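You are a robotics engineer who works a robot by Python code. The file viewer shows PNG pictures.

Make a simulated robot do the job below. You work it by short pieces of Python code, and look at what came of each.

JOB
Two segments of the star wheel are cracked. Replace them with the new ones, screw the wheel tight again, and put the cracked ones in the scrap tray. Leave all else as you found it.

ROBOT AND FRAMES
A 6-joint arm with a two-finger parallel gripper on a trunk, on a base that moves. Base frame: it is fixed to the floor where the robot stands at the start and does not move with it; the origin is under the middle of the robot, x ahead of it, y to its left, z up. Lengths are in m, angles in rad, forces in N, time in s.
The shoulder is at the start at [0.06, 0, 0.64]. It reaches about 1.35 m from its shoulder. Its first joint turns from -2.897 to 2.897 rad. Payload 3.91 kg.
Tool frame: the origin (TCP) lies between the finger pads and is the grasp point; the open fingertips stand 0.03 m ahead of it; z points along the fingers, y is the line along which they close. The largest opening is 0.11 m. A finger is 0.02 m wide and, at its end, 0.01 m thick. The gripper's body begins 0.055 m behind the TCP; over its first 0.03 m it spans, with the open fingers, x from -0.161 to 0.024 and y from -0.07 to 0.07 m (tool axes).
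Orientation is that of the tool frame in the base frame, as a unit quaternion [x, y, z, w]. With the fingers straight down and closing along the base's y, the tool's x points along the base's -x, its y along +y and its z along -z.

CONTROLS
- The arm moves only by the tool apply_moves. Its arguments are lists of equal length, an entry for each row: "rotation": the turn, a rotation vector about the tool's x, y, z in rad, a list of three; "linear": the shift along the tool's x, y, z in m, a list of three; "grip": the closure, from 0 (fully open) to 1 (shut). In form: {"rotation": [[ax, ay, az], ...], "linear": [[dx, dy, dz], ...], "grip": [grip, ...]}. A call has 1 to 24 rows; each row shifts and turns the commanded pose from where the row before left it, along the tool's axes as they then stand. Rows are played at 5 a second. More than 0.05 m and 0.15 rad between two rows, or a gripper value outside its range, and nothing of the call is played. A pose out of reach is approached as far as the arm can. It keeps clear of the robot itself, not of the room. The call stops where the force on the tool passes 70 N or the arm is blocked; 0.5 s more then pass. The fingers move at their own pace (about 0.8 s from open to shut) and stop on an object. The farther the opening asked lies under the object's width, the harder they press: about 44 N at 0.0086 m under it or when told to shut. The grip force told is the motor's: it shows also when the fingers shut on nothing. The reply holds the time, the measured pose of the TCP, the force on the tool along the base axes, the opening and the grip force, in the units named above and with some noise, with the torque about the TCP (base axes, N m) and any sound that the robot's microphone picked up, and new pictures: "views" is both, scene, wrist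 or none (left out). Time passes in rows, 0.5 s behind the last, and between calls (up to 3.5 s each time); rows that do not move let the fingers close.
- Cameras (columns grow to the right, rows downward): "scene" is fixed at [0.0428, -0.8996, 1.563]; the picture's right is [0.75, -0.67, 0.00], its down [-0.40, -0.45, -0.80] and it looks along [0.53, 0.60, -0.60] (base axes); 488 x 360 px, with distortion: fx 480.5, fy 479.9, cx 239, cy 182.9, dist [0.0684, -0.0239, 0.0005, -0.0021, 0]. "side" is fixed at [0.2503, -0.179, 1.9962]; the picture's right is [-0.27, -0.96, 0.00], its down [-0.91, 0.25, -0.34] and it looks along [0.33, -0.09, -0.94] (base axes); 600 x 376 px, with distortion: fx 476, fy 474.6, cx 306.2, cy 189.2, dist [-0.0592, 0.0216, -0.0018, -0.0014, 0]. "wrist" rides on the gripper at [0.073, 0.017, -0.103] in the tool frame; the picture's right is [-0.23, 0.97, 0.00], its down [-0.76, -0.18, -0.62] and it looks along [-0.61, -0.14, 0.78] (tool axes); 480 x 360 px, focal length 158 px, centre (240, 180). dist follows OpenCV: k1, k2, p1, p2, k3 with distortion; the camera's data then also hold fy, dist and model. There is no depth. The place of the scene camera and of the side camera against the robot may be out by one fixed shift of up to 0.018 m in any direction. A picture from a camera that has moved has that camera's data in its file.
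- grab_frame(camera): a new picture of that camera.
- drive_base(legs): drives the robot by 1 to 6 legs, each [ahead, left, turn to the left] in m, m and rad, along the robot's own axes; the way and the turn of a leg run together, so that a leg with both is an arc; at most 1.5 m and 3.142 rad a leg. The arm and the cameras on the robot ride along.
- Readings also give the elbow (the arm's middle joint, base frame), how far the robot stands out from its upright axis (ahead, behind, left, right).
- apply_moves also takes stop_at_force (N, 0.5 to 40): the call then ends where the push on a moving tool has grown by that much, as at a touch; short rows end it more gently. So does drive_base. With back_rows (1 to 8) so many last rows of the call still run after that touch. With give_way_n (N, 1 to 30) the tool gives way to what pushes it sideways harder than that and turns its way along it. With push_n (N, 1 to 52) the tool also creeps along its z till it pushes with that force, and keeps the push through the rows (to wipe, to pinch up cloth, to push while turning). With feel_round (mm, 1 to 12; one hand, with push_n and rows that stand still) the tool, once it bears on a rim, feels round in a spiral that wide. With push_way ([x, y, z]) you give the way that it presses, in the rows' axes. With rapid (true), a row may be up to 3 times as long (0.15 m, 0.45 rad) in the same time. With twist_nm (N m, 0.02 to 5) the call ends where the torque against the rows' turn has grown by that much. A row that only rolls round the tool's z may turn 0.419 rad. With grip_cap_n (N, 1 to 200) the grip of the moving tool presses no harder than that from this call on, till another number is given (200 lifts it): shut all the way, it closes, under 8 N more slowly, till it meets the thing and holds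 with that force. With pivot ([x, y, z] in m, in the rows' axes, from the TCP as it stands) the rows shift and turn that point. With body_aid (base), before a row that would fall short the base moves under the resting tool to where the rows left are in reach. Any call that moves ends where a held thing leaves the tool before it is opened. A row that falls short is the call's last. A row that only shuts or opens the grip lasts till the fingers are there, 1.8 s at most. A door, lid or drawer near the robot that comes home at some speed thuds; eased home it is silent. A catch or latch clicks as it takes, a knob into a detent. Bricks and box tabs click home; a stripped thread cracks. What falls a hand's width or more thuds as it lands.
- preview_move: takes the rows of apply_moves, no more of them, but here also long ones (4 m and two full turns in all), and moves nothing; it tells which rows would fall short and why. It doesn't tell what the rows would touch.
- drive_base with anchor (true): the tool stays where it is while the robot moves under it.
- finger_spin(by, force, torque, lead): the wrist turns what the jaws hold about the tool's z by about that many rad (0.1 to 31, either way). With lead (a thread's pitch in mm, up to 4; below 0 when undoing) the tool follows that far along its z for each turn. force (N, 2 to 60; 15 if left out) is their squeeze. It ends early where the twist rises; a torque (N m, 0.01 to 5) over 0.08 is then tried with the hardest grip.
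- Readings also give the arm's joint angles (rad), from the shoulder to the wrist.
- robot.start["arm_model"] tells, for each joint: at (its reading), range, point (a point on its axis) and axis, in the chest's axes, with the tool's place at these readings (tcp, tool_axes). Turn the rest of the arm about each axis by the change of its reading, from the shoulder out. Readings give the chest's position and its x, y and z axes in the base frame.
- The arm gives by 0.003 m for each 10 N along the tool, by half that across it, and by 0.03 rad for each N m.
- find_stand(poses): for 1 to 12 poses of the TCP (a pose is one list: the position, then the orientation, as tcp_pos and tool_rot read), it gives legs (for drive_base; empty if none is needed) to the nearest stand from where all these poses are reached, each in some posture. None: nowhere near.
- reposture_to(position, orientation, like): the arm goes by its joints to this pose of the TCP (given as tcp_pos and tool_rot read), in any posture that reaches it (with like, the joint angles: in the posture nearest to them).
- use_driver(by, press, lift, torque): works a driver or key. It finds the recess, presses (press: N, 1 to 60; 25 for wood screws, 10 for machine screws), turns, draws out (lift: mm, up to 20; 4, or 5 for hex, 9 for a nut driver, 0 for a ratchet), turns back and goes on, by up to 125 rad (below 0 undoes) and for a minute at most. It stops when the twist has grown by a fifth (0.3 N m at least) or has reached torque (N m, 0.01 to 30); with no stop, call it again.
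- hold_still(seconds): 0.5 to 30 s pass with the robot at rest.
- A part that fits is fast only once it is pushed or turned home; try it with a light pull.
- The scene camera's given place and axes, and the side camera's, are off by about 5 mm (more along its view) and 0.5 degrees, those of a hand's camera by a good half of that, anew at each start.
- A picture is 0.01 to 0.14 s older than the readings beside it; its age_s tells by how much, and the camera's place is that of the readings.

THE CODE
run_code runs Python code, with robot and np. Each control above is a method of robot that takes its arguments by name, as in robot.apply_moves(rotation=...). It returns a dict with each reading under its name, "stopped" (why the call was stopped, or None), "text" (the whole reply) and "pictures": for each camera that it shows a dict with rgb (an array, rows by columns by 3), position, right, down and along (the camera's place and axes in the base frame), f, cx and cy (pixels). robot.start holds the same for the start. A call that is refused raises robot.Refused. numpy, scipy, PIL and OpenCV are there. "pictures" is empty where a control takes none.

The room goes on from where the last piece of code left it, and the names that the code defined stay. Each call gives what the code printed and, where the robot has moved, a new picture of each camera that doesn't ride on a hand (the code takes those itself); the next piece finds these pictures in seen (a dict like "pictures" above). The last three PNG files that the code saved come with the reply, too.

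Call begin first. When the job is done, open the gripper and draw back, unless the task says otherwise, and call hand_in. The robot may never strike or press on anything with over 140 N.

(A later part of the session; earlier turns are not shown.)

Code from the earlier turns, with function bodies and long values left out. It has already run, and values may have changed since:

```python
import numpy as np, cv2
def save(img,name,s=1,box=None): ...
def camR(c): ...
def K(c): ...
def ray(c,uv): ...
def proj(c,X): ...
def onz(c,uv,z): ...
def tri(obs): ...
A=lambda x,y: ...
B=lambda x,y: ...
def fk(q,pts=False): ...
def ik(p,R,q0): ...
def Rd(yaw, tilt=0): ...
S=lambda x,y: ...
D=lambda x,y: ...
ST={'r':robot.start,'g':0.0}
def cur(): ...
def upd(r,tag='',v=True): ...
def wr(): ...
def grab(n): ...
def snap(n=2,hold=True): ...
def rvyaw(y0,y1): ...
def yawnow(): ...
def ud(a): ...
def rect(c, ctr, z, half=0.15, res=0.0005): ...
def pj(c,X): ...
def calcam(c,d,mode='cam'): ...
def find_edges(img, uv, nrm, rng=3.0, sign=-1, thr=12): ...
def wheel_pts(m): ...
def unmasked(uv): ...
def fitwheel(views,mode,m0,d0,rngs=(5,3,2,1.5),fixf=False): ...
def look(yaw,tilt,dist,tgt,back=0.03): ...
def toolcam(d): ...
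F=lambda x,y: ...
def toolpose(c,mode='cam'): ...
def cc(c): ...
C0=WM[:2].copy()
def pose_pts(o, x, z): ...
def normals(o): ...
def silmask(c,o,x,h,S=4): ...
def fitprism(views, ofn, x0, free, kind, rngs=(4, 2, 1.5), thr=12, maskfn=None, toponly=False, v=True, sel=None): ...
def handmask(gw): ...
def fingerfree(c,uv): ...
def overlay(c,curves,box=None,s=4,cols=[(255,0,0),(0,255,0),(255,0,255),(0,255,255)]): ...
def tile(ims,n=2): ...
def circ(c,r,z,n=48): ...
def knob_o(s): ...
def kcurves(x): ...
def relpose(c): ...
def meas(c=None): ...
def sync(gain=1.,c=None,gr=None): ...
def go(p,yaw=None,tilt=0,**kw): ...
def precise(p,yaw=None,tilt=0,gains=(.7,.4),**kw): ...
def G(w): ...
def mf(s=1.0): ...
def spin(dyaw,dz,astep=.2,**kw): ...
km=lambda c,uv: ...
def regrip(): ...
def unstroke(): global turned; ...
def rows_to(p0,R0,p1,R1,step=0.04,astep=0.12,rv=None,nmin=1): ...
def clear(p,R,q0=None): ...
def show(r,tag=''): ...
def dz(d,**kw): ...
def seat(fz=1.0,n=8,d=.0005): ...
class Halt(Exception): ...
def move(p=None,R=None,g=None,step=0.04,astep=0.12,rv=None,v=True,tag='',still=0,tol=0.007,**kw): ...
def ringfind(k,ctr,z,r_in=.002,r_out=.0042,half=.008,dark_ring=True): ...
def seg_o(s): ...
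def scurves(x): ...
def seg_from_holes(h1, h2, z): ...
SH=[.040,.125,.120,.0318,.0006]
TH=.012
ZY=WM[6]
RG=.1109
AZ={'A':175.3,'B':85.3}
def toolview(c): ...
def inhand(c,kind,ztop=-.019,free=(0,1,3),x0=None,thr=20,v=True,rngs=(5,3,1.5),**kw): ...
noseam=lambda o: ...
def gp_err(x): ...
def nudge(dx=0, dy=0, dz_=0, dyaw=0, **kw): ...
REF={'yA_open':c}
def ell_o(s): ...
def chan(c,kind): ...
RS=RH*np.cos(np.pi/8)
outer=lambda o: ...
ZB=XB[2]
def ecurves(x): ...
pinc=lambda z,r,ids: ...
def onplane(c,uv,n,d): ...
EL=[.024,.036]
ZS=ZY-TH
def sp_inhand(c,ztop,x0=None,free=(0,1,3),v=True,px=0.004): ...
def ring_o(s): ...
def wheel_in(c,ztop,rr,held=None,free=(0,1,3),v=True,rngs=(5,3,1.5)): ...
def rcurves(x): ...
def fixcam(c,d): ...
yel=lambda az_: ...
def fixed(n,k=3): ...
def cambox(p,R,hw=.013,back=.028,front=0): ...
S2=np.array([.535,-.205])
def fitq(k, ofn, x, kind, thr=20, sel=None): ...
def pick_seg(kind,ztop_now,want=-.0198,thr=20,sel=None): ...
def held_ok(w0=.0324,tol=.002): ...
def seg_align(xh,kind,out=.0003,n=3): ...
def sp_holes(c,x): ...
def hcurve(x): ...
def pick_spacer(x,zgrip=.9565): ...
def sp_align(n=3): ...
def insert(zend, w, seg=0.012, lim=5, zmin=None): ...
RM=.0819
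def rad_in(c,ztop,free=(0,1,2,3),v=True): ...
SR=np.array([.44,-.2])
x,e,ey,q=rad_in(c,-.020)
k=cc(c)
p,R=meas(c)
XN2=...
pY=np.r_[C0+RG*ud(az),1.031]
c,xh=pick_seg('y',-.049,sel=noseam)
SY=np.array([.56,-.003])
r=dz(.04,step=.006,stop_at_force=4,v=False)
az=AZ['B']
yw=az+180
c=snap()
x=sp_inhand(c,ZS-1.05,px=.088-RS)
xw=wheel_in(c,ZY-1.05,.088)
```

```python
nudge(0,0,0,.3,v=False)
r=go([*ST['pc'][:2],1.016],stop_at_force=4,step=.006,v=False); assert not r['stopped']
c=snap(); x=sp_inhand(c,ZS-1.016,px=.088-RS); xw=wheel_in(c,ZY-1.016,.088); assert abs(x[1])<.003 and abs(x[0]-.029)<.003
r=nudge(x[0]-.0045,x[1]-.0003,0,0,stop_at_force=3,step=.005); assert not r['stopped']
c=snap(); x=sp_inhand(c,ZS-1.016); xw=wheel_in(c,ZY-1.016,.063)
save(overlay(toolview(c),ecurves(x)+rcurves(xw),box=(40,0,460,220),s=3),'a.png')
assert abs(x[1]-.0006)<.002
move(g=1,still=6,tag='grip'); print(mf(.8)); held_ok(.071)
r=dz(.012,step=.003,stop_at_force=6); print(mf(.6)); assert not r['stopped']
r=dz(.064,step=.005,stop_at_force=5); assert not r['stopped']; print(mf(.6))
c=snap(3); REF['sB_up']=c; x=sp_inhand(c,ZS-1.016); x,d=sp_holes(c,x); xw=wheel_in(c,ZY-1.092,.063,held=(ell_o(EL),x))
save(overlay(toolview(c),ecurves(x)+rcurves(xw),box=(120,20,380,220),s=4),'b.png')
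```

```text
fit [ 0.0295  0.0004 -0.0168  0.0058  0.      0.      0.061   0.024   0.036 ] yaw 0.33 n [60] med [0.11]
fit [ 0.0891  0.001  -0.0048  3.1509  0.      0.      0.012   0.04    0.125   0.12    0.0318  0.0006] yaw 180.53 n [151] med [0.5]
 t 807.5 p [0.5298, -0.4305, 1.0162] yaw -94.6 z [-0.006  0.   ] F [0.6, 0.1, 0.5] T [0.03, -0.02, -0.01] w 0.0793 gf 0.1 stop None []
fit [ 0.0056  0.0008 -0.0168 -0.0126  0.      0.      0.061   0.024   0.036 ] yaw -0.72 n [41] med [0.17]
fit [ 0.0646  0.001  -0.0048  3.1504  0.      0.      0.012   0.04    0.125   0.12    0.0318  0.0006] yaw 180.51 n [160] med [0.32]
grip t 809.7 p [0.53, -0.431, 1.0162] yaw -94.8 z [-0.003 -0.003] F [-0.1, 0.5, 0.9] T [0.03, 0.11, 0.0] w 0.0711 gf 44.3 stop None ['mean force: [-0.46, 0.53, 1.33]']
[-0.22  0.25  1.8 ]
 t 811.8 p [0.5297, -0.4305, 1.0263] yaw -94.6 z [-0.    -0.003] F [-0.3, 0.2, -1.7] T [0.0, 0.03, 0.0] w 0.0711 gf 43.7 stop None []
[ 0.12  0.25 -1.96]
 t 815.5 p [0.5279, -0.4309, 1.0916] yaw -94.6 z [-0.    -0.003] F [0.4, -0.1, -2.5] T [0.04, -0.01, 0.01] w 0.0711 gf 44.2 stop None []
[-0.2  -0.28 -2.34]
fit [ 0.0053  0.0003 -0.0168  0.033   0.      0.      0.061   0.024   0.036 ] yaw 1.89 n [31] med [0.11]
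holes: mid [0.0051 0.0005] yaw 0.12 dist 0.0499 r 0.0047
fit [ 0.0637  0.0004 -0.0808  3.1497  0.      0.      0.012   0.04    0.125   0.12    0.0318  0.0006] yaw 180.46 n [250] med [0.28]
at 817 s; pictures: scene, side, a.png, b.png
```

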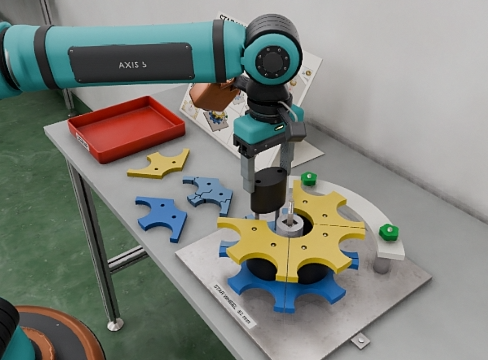

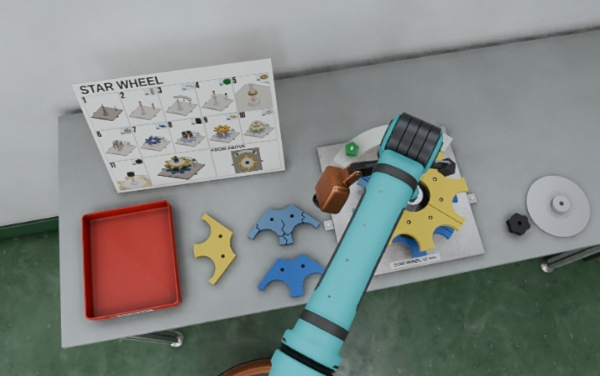

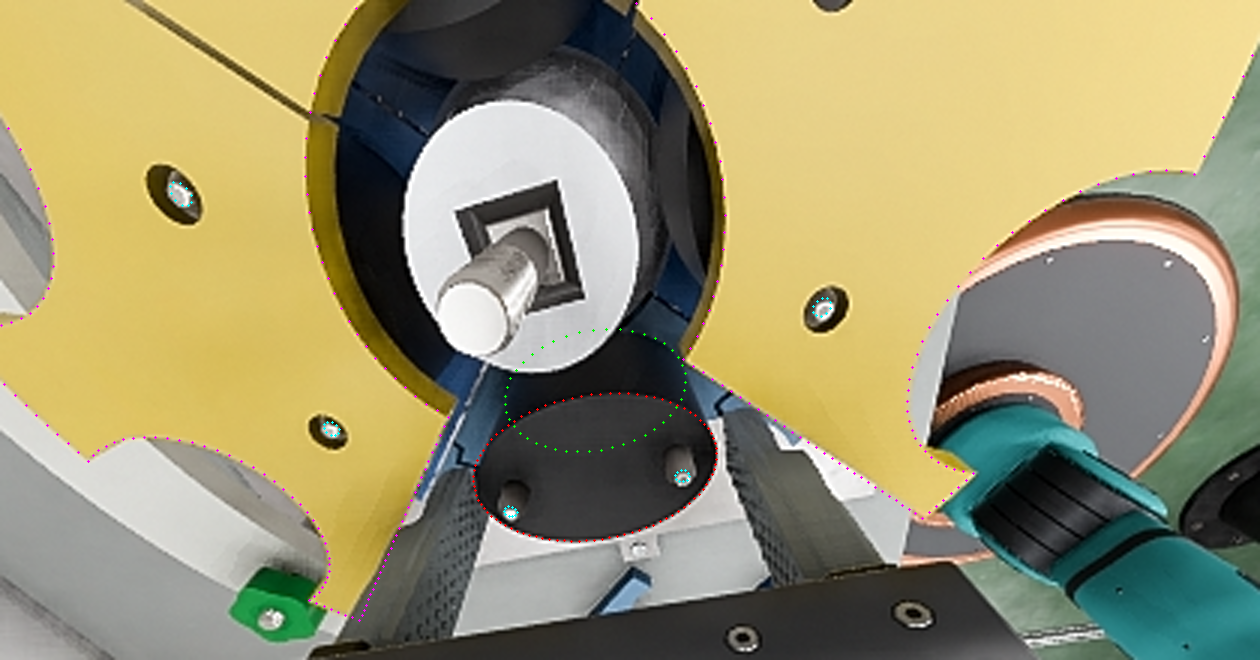

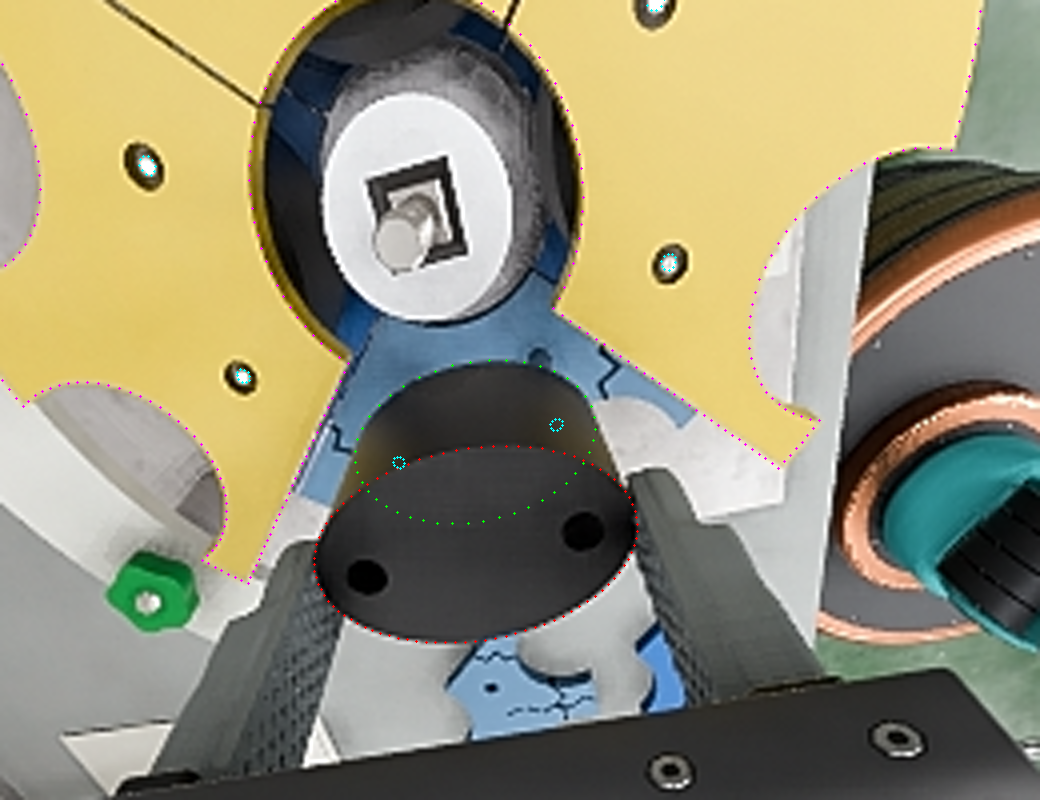

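```python
dz(.02,step=.01,v=False); SP2=np.array([.652,-.12])
go([.54,-.33,1.12],265,step=.03,v=False); go([*SP2,1.10],step=.03,v=False); go([*SP2,1.0],step=.03,v=False); sync(.8); go([*SP2,.975],step=.02,v=False); held_ok(.071)
c=snap(); save(c,'a.png',2)
r=go([*SP2,.95],stop_at_force=3,step=.003); assert ST['pc'][2]<.96; seat(.6); ZSP2=meas()[0][2]
move(g=G(.085),still=4,v=False); r=dz(.04,step=.006,stop_at_force=4,v=False); go([*SP2,1.10],v=False)
az=AZ['B']; pB=np.r_[C0+RG*ud(az),ZB+.0195]
go([*pB[:2],1.10],az+180,g=G(.05),v=False); precise([*pB[:2],1.05])
r=go(pB+[0,0,.028],stop_at_force=3,step=.008); assert not r['stopped']
c=snap(); x=inhand(c,'b',ztop=-.0475,sel=noseam,thr=15,free=(0,1,2,3)); e,ey=gp_err(x); print(e,ey,fitq(toolview(c),seg_o,x,'b',15,noseam)); xw=wheel_in(c,ZY-ST['pc'][2],RG)
save(overlay(toolview(c),scurves(x)[:1]+rcurves(xw),box=(0,0,480,220),s=3),'b.png')
```

```text
t 827.2 p [0.6518, -0.1196, 0.9552] yaw -95.1 z [-0.003 -0.003] F [-0.5, 0.4, -1.9] T [0.01, 0.01, -0.01] w 0.0711 gf 43.7 stop stopped in row 9: the force on the tool changed by as much as was asked []
seat [-0.26 -0.88  2.84] pc [ 0.652  -0.12    0.9545] meas [ 0.6513 -0.1202  0.9557]
 t 846.1 p [0.5333, -0.3843, 0.985] yaw -95.1 z [ 0.007 -0.002] F [-0.4, -0.1, -0.1] T [-0.02, 0.01, 0.0] w 0.0499 gf 0.0 stop None []
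fit [ 0.111   0.0008 -0.0462  3.1521  0.      0.      0.012   0.04    0.125   0.12    0.0318  0.0006] yaw 180.60 n [59] med [0.06]
[ 0.0001 -0.0004 -0.0462] 0.6005179429458624 0.825
fit [0.1119 0.0022 0.0256 3.1617 0.     0.     0.012  0.04   0.125  0.12   0.0318 0.0006] yaw 181.15 n [89] med [0.22]
at 847 s; pictures: scene, side, a.png, b.png
```

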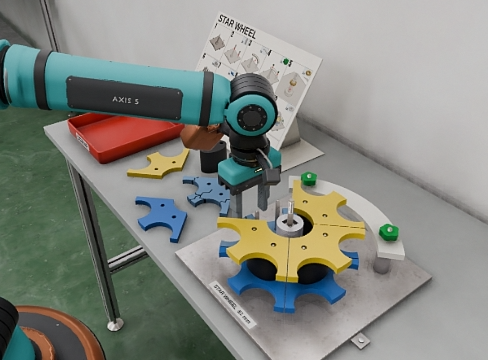

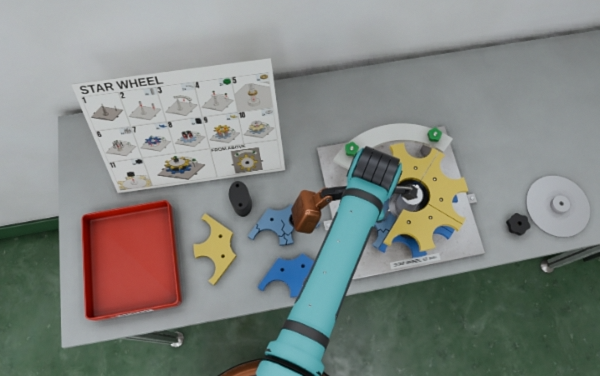

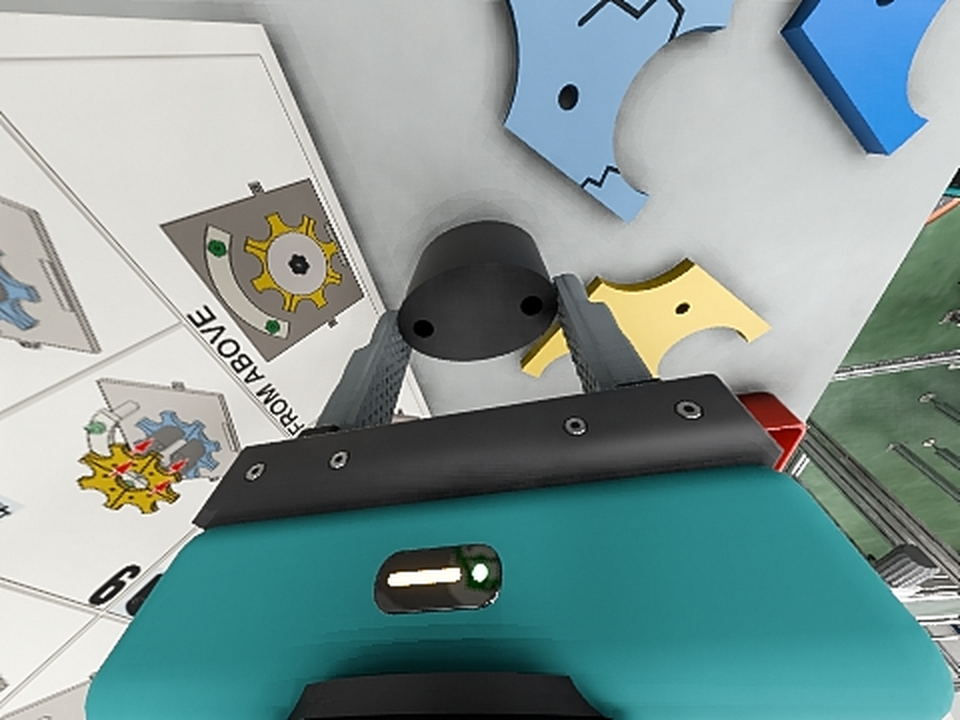

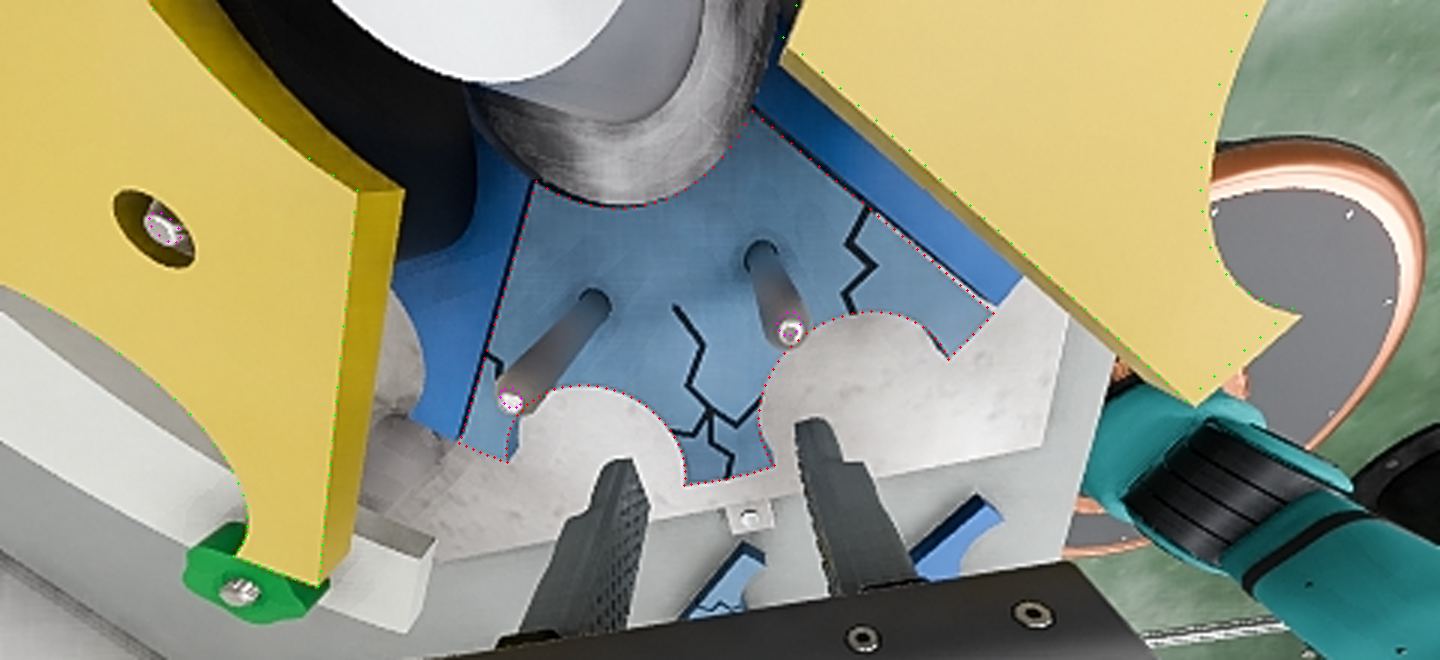

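```python
nudge(e[0]+.0005,e[1]-.0007,0,ey+.3,v=False)
r=dz(e[2]+.0195,stop_at_force=3,step=.005); assert not r['stopped']
c=snap(); x=inhand(c,'b',sel=noseam,thr=15,free=(0,1,2,3)); e,ey=gp_err(x); print(e,ey); assert np.hypot(*e[:2])<.003 and abs(ey)<2
if np.hypot(e[0]+.0005,e[1]-.0007)>.0007: nudge(e[0]+.0005,e[1]-.0007,0,0,v=False)
move(g=1,still=6,tag='grip'); print(mf(.8)); held_ok()
r=dz(.055,step=.004,stop_at_force=5); print(mf(.8)); assert not r['stopped']
c=snap(); xh=inhand(c,'b',sel=noseam,thr=15,free=(0,1,2,3)); print(gp_err(xh)); xw=wheel_in(c,ZY-ST['pc'][2],RG,free=(0,1,2,3))
a=pose_pts(np.array([[RS,0]]),xw,0)[0][0]; b=pose_pts(np.array([[RS,0]]),xh,0)[0][0]; print(a-b,np.degrees(xw[3]-xh[3]))
save(overlay(toolview(c),scurves(xh)[:1]+rcurves(xw),box=(0,0,480,220),s=3),'a.png')
```

```text
t 849.1 p [0.5319, -0.3831, 0.9587] yaw -94.1 z [ 0.003 -0.   ] F [1.1, 0.2, 0.2] T [-0.01, -0.04, 0.0] w 0.0499 gf 0.0 stop None []
fit [ 0.1108 -0.0002 -0.0192  3.1342  0.      0.      0.012   0.04    0.125   0.12    0.0318  0.0006] yaw 179.57 n [49] med [0.06]
[-0.0001  0.0006 -0.0192] -0.4255914701348302
grip t 851.4 p [0.5317, -0.3834, 0.9588] yaw -94.1 z [ 0.003 -0.   ] F [0.0, 0.3, 0.3] T [-0.06, -0.05, 0.02] w 0.032 gf 43.9 stop None ['mean force: [0.14, -0.22, 0.25]']
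[ 0.2  -0.43  1.03]
 t 855.6 p [0.5316, -0.3838, 1.0144] yaw -94.1 z [0.001 0.001] F [0.2, 0.5, -1.2] T [-0.03, 0.0, -0.01] w 0.032 gf 43.2 stop None []
[ 0.01  0.12 -0.59]
fit [ 0.1107 -0.0004 -0.0194  3.1341  0.      0.      0.012   0.04    0.125   0.12    0.0318  0.0006] yaw 179.57 n [47] med [0.06]
(array([-0.0002,  0.0004, -0.0194]), np.float64(-0.4279105052454915))
fit [ 0.1108  0.0004 -0.0019  3.142   0.      0.      0.012   0.04    0.125   0.12    0.0318  0.0006] yaw 180.02 n [118] med [0.28]
[0.     0.0003 0.0175] 0.4516910317598404
at 857 s; pictures: scene, side, a.png
```

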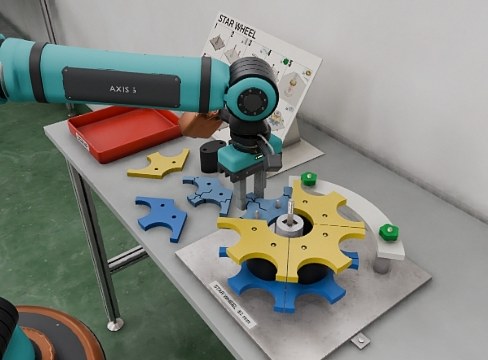

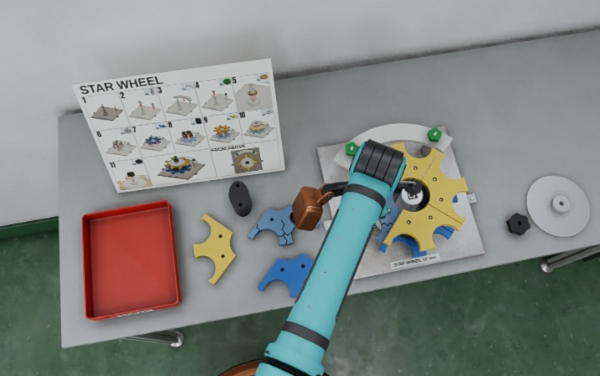

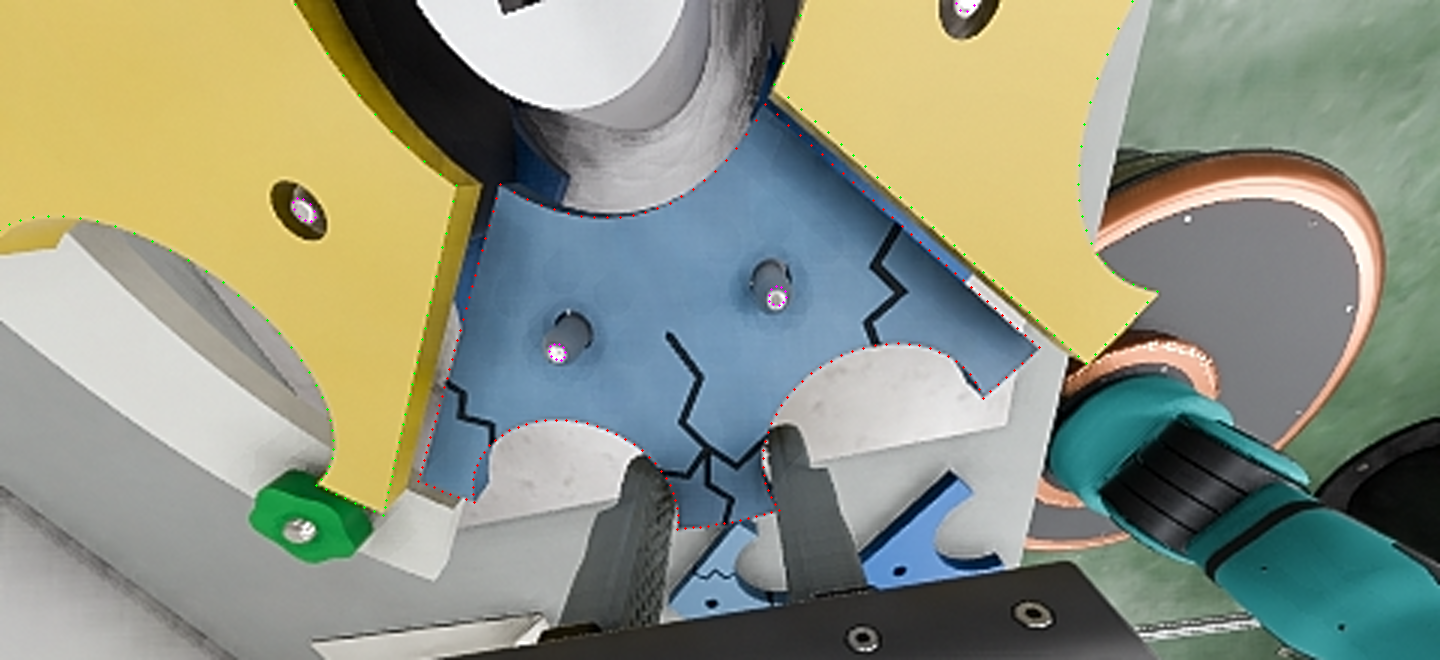

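```python
nudge(-.0004,0,0,0,v=False)
ims=[]; okk=True
for d in (.010,.010,.014):
    r=dz(d,step=.003,stop_at_force=4,v=False); f=mf(.8)
    c=snap(); xw=wheel_in(c,ZY-ST['pc'][2],RG,held=(seg_o(SH),xh),free=(0,1,2,3),v=False); zt=xw[2]+meas(c)[0][2]; print(f,'yellow top',zt)
    ims.append(overlay(toolview(c),scurves(xh)[:1]+rcurves(xw),box=(40,0,440,200),s=2))
    if r['stopped'] or f[2]<-1.6 or zt>ZY+.002: okk=False; break
save(tile(ims,1),'a.png')
assert okk
dz(.015,step=.008,v=False); go(ST['pc']+[0,.02,.06],step=.02,v=False)
go([.48,-.27,1.125],130,step=.03,astep=.1,v=False); go([.50,-.22,1.11],-5,step=.03,astep=.1,v=False); held_ok()
go([*S2,1.06],step=.03,v=False); go([*S2,.98],step=.03,v=False); sync(.8); go([*S2,.94],step=.02,v=False)
c=snap(); save(c,'b.png',2)
```

```text
[ 0.07 -0.01 -0.71] yellow top 1.0123057000012736
[ 0.1  -0.32 -0.35] yellow top 1.011545527571506
[ 0.22 -0.16 -0.55] yellow top 1.011815860335002
at 882 s; pictures: scene, side, a.png, b.png
```

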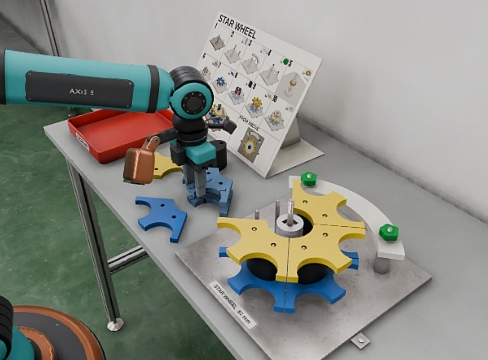

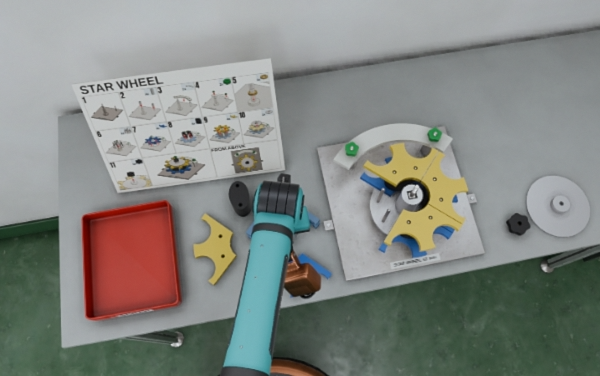

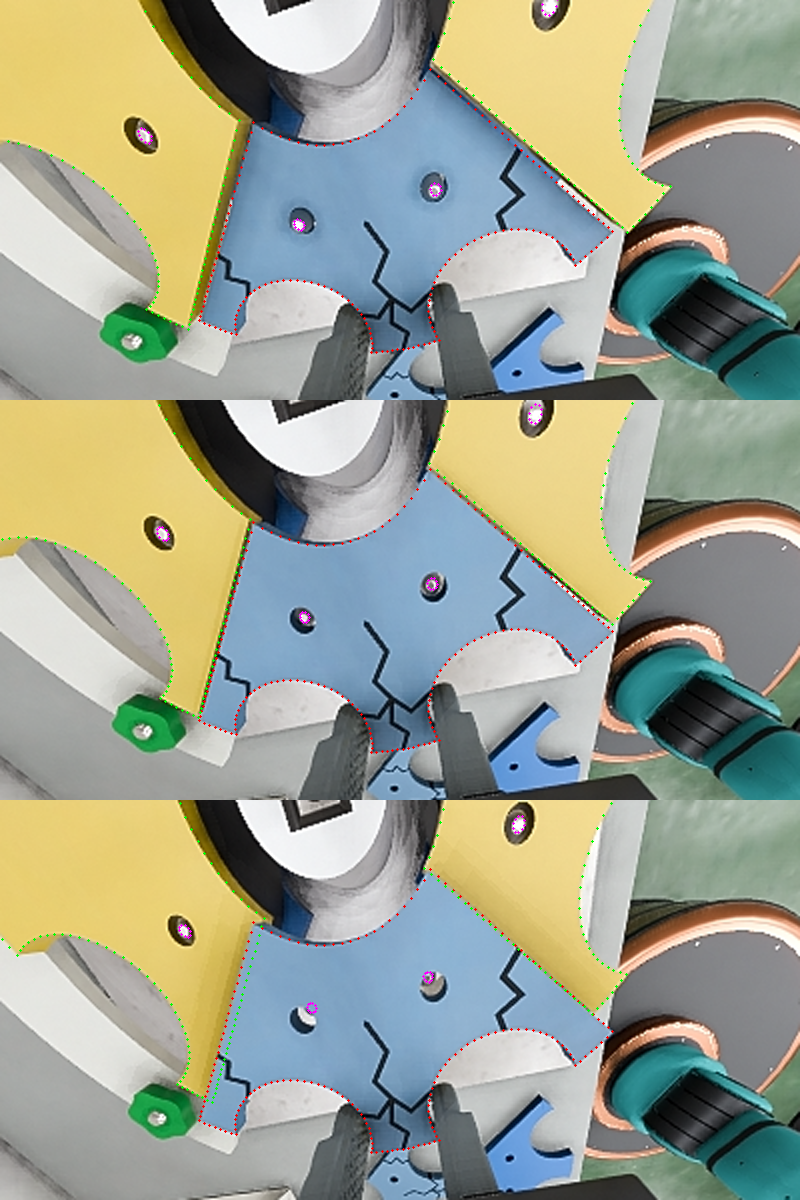

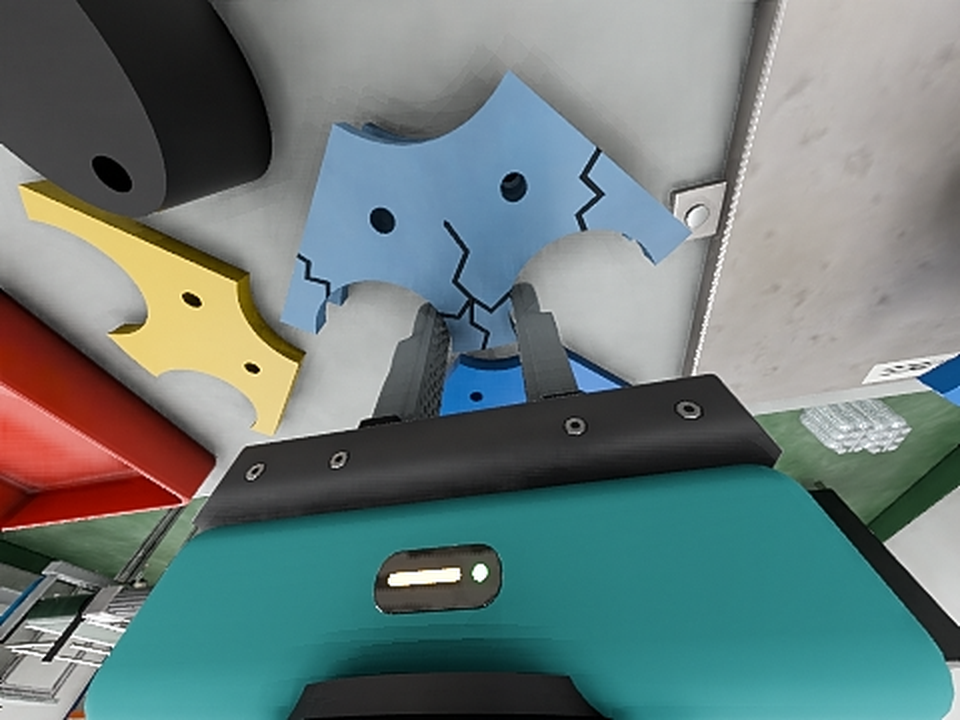

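```python
r=go([*S2,.917],stop_at_force=3,step=.003); assert ST['pc'][2]<.927; seat(.6)
move(g=G(.05),still=4,v=False); r=dz(.05,step=.006,stop_at_force=4,v=False)
p1=pose_pts(np.array([[RG,0]]),XN2,0)[0][0]; y1=np.degrees(XN2[3])-180; print(p1,y1)
go([*p1[:2],.98],y1,v=False); precise([*p1[:2],.95],y1)
c,xh=pick_seg('b',.891-.95)
dz(.01,step=.004,v=False); print(mf(.6)); go([*p1[:2],1.11],step=.03,v=False); held_ok()
go([.47,-.24,1.125],130,step=.03,astep=.1,v=False); go([.53,-.33,1.125],266,step=.03,astep=.1,v=False); held_ok()
c=snap(3); xh=inhand(c,'b',free=(0,1,2,3)); print(gp_err(xh))
pA=np.r_[C0+RG*ud(85.9),1.049]
go(pA+[0,0,.04],v=False); precise(pA)
c,xw=seg_align(xh,'b')
save(overlay(toolview(c),scurves(xh)[:1]+rcurves(xw),box=(80,0,400,200),s=4),'a.png')
```

```text
t 884.4 p [0.5357, -0.2039, 0.9216] yaw -5.3 z [ 0. -0.] F [-0.4, 0.2, -0.1] T [0.02, -0.03, -0.02] w 0.032 gf 43.8 stop stopped in row 8: the force on the tool changed by as much as was asked []
seat [ 0.26 -0.2   0.83] pc [ 0.535  -0.205   0.9221] meas [ 0.5358 -0.2046  0.9221]
[ 0.4088 -0.198   0.8908] -5.215742612057198
before [ 0.0006 -0.0001 -0.0588] -0.07 0.9861111111111112
mid [ 0.0001  0.0008 -0.0351] -0.07 0.9652777777777778
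down [-0.0006  0.0012 -0.0195] -0.09 0.993006993006993
grip t 900.9 p [0.4102, -0.1988, 0.9099] yaw -5.3 z [-0.002  0.   ] F [0.3, -0.5, 0.4] T [0.01, -0.01, 0.01] w 0.0325 gf 44.0 stop None ['mean force: [-0.04, -0.04, -0.04]']
held [-0.0005  0.0005 -0.0195] -0.09318355575621737
[-0.13 -0.21 -0.65]
fit [ 0.1104  0.0005 -0.0198  3.1409  0.      0.      0.012   0.04    0.125   0.12    0.0318  0.0006] yaw 179.96 n [102] med [0.09]
(array([-0.0005,  0.0006, -0.0198]), np.float64(-0.03777874245292478))
align: holes to pins [ 1.19 -0.41] mm, yaw -0.12 gap over yellow 0.0056
align: holes to pins [ 0.08 -0.1 ] mm, yaw -0.12 gap over yellow 0.0049
at 922 s; pictures: scene, side, a.png
```

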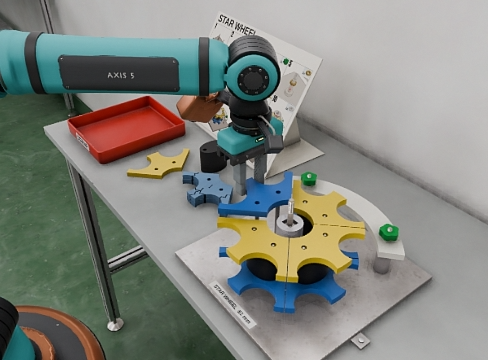

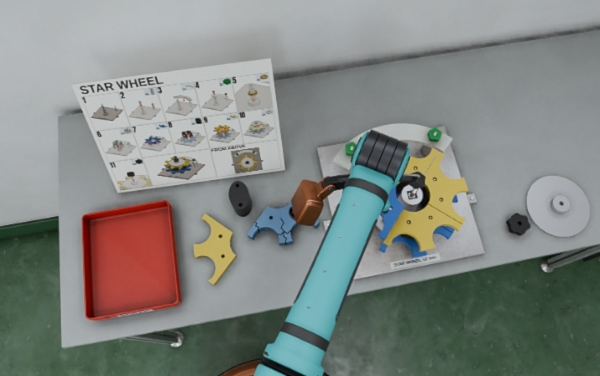

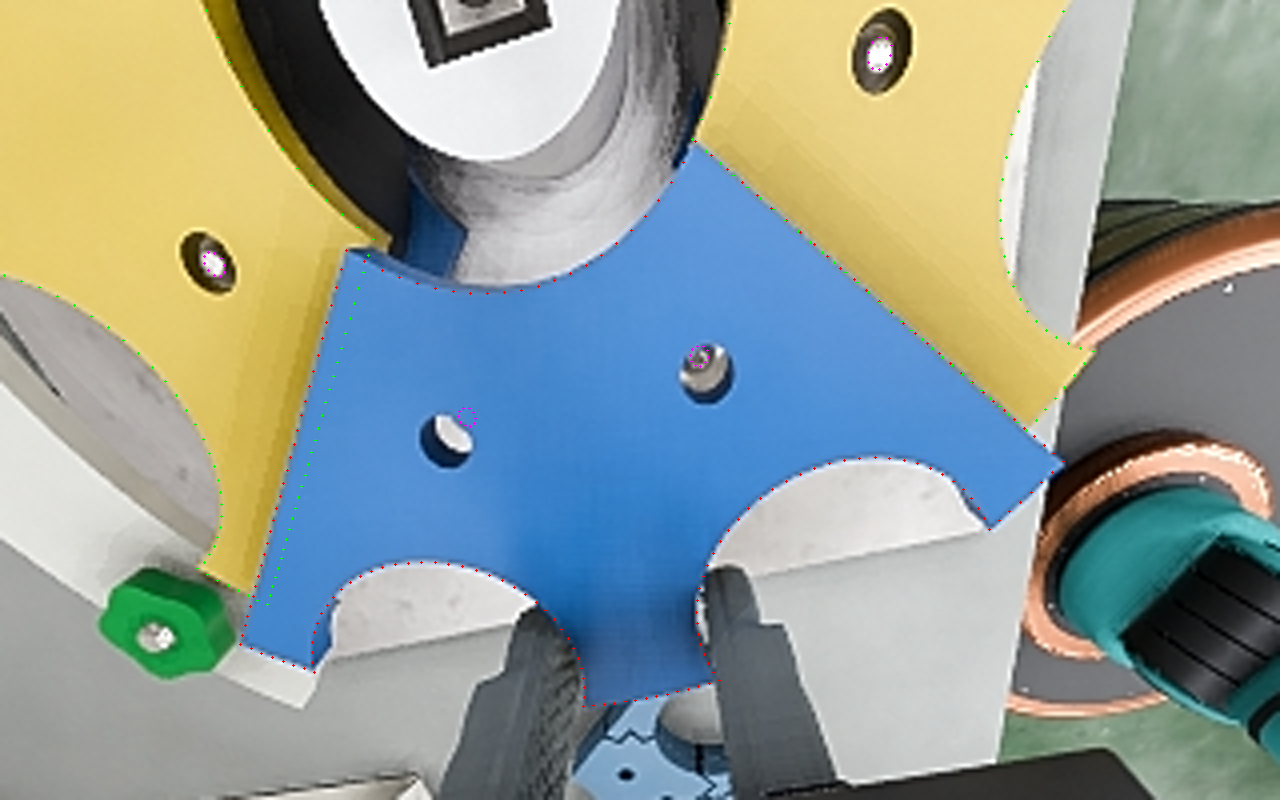

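```python
s=insert(ZB+.0198+.005,.7,seg=.02,lim=3); print(s)
if s=='end':
    r=dz(-.010,step=.002,stop_at_force=3); print(ST['pc'],meas()[0])
    if ST['pc'][2]<ZB+.0198+.003: seat(1.0)
c=snap(); save(overlay(toolview(c),scurves(xh)[:1],box=(80,0,400,200),s=4),'a.png')
```

```text
z 1.0490 [ 0.03 -0.22 -0.75]
  z 1.0290 [ 0.08  0.25 -0.72]
  z 1.0090 [-0.13 -0.15 -0.9 ]
  z 0.9890 [ 0.26 -0.33 -0.61]
  z 0.9690 [-0.34 -0.14 -0.42]
  z 0.9629 [-0.51 -0.23 -0.8 ]
end
 t 938.3 p [0.5314, -0.3839, 0.9602] yaw -93.9 z [-0.003  0.003] F [0.9, -0.8, 0.0] T [0.02, -0.02, -0.02] w 0.032 gf 43.7 stop stopped in row 5: the force on the tool changed by as much as was asked []
[ 0.5318 -0.3848  0.9598] [ 0.5314 -0.3837  0.9598]
seat [-0.42  1.2   3.08] pc [ 0.5318 -0.3848  0.9583] meas [ 0.5316 -0.3844  0.9594]
at 944 s; pictures: scene, side, a.png
```

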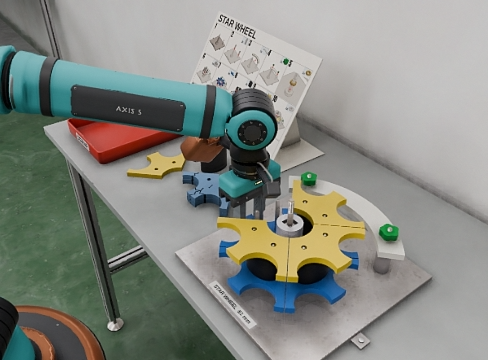

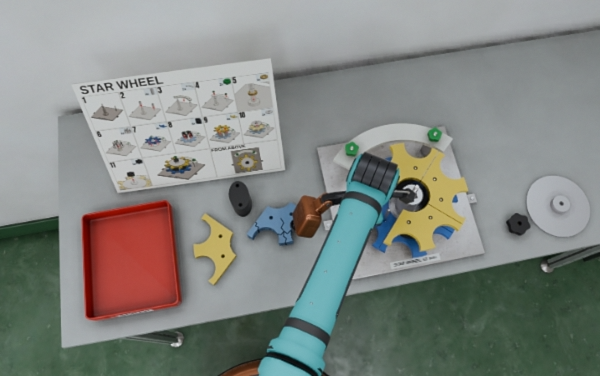

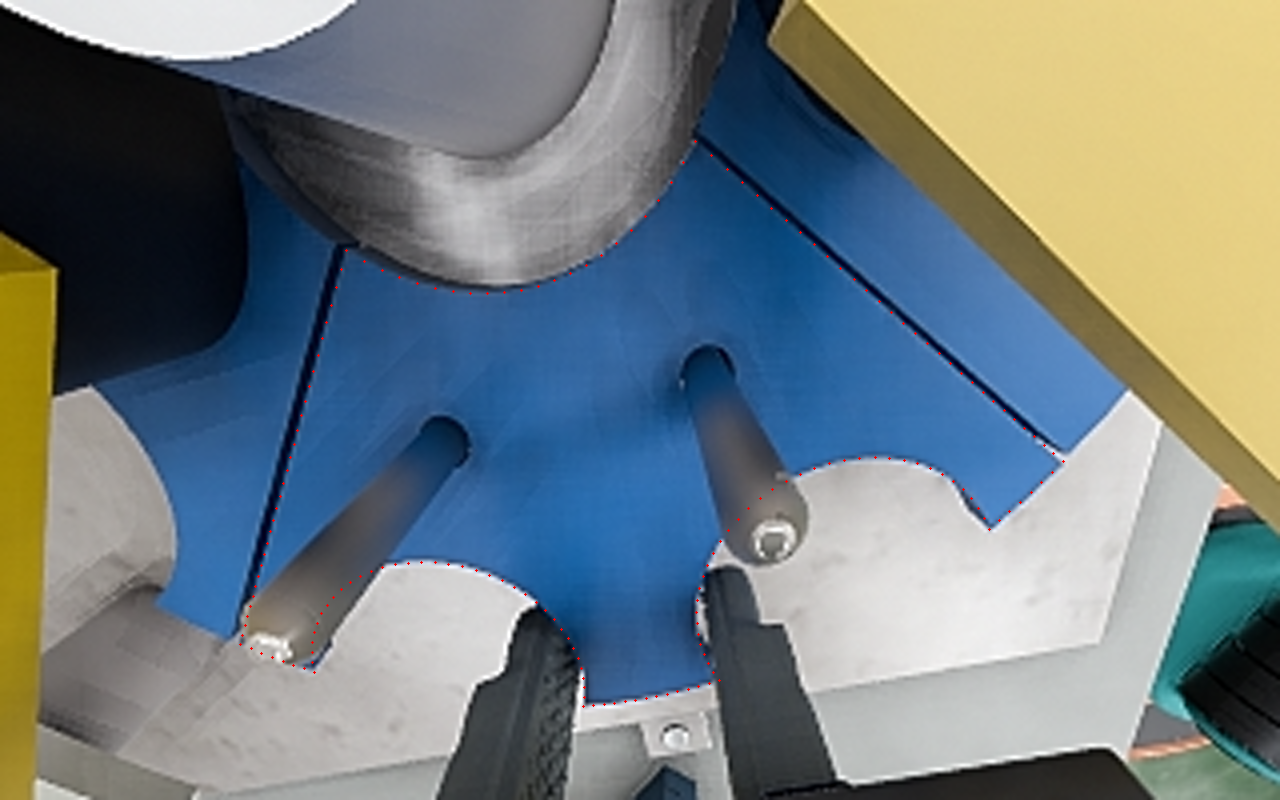

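```python
move(g=G(.05),still=4,v=False)
c=snap(); x=inhand(c,'b',free=(0,1,2,3),sel=noseam); print('top z',x[2]+meas(c)[0][2])
r=dz(.09,step=.008,stop_at_force=4,v=False); assert not r['stopped']
go([*ST['pc'][:2],1.11],v=False); go([*SP2,1.10],265,g=G(.088),v=False); precise([*SP2,.985],265)
c=snap(); x=sp_inhand(c,.940-.985); x,d=sp_holes(c,x); assert abs(d-.049)<.0015 and np.hypot(x[0]-.005,x[1])<.004
c,xs=pick_spacer(x,.957)
go([*SP2,1.11],step=.03,v=False); go([.55,-.33,1.13],step=.03,v=False); held_ok(.0711)
pS=np.r_[C0+(RS+xs[0])*ud(85.9),1.094]
go(pS+[0,.01,.036],266,step=.03,v=False); precise(pS,266)
c,xs,xw=sp_align()
save(overlay(toolview(c),ecurves(xs)+rcurves(xw),box=(120,20,380,220),s=5),'a.png')
```

```text
fit [ 0.1109  0.0006 -0.0194  3.1385  0.      0.      0.012   0.04    0.125   0.12    0.0318  0.0006] yaw 179.82 n [54] med [0.05]
top z 0.940059251244104
fit [ 0.0059  0.0008 -0.045   0.0168  0.      0.      0.061   0.024   0.036 ] yaw 0.96 n [55] med [0.13]
holes: mid [0.0056 0.0011] yaw 0.36 dist 0.0491 r 0.0045
holes: mid [0.0044 0.0007] yaw -0.10 dist 0.0492 r 0.0045
holes: mid [0.0045 0.0006] yaw -0.08 dist 0.0490 r 0.0046
grip t 963.5 p [0.6536, -0.1209, 0.9568] yaw -94.8 z [-0.003  0.   ] F [0.3, -0.3, 1.0] T [-0.02, -0.01, -0.06] w 0.0711 gf 44.1 stop None ['mean force: [-0.52, -0.59, 0.62]']
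[ 0.22  0.14 -2.27]
holes: mid [0.0046 0.0003] yaw -0.14 dist 0.0498 r 0.0048
holes: mid [0.0047 0.0005] yaw -0.19 dist 0.0498 r 0.0048
align [ 1.26 -1.33] mm, yaw 0.16 gap over yellow 0.0045
holes: mid [0.0047 0.0005] yaw -0.23 dist 0.0498 r 0.0048
align [-0.47 -0.1 ] mm, yaw 0.20 gap over yellow 0.0043
at 976 s; pictures: scene, side, a.png
```

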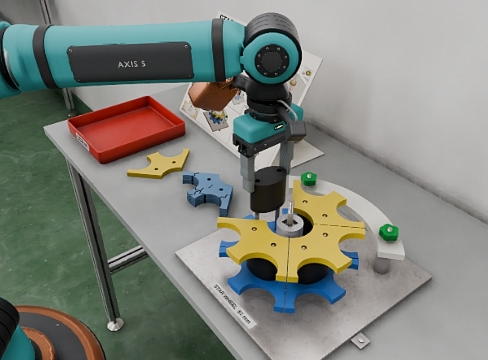

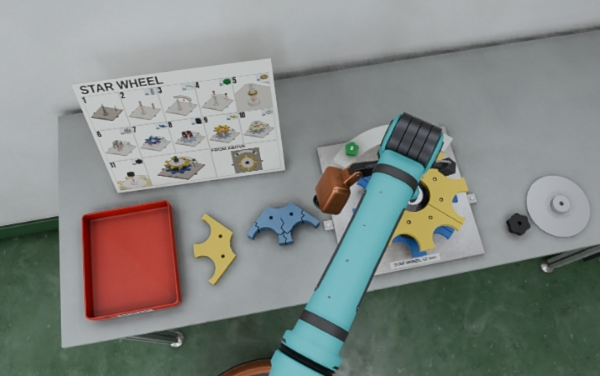

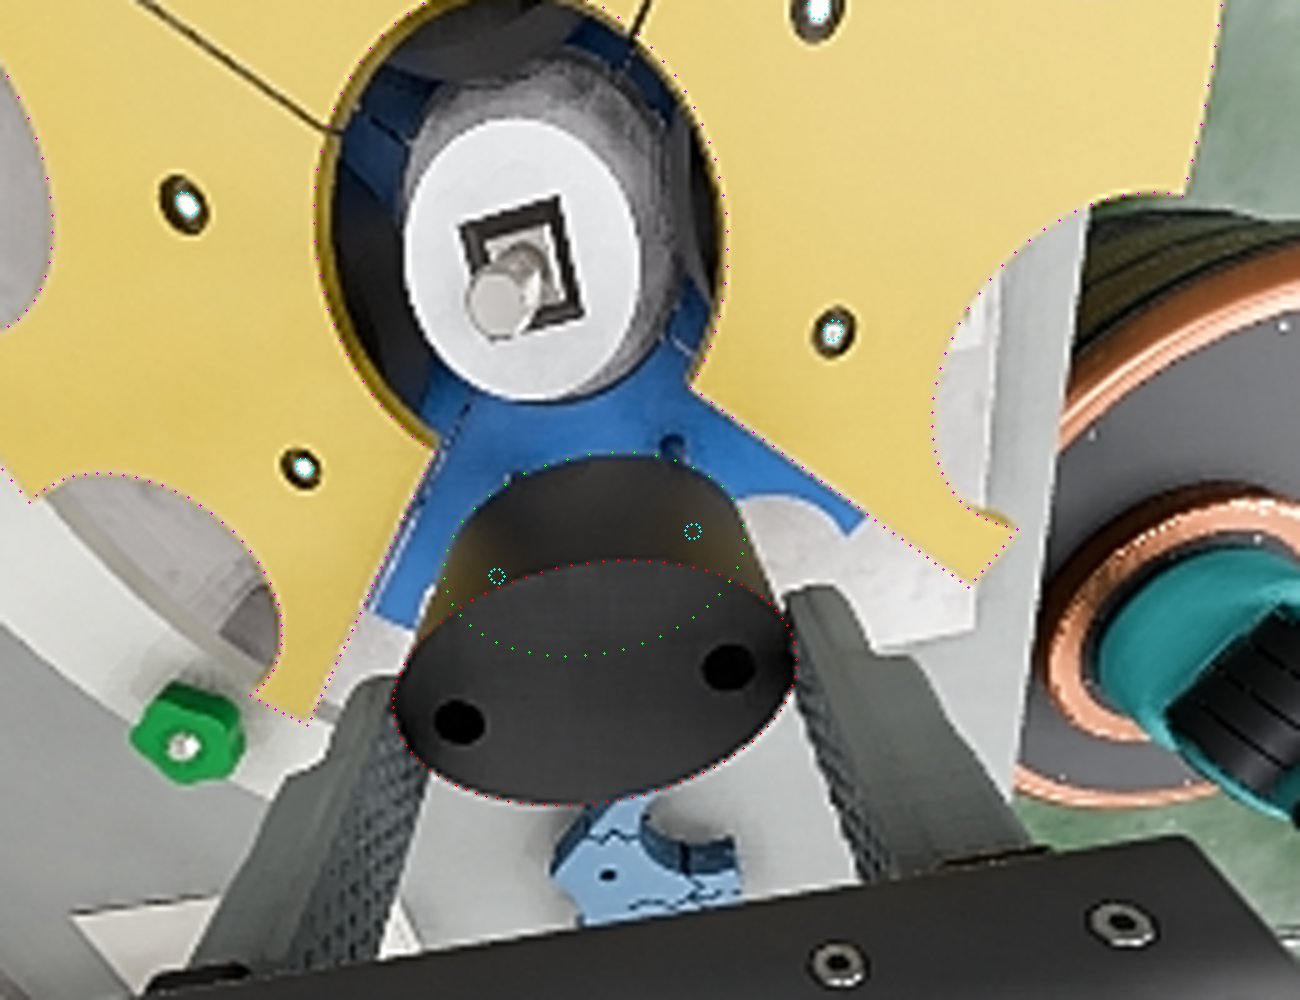

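```python
nudge(-.0005,0,0,0,v=False)
s=insert(1.021,2.1,seg=.012,lim=4); print(s)
if s=='end':
    r=go([*ST['pc'][:2],1.011],step=.002,stop_at_force=4); print(mf(.6),ST['pc'])
c=snap(); xw=wheel_in(c,ZY-ST['pc'][2],RS+xs[0],held=(ell_o(EL),xs),free=(0,1,2,3)); x=sp_inhand(c,-.0168)
save(overlay(toolview(c),ecurves(x)+rcurves(xw),box=(40,0,460,220),s=3),'a.png')
```

```text
z 1.0940 [-0.15  0.04 -2.15]
  z 1.0820 [ 0.36  0.4  -2.12]
  z 1.0700 [-0.14  0.29 -2.07]
  z 1.0580 [ 0.04 -0.11 -2.03]
  z 1.0460 [ 0.02  0.04 -2.02]
  z 1.0340 [ 0.13 -0.28 -2.65]
  z 1.0220 [-0.13 -0.28 -1.81]
  z 1.0210 [ 0.12  0.01 -2.27]
end
 t 994.5 p [0.5291, -0.4309, 1.0161] yaw -94.1 z [-0.    -0.003] F [0.1, -0.1, -0.1] T [0.07, 0.04, 0.0] w 0.0711 gf 44.4 stop stopped in row 5: the force on the tool changed by as much as was asked []
[ 0.41 -0.11 -1.42] [ 0.528  -0.431   1.0161]
fit [ 0.0642  0.0005 -0.0049  3.144   0.      0.      0.012   0.04    0.125   0.12    0.0318  0.0006] yaw 180.14 n [169] med [0.32]
fit [ 0.005   0.0011 -0.0168 -0.0312  0.      0.      0.061   0.024   0.036 ] yaw -1.79 n [31] med [0.11]
at 996 s; pictures: scene, side, a.png
```

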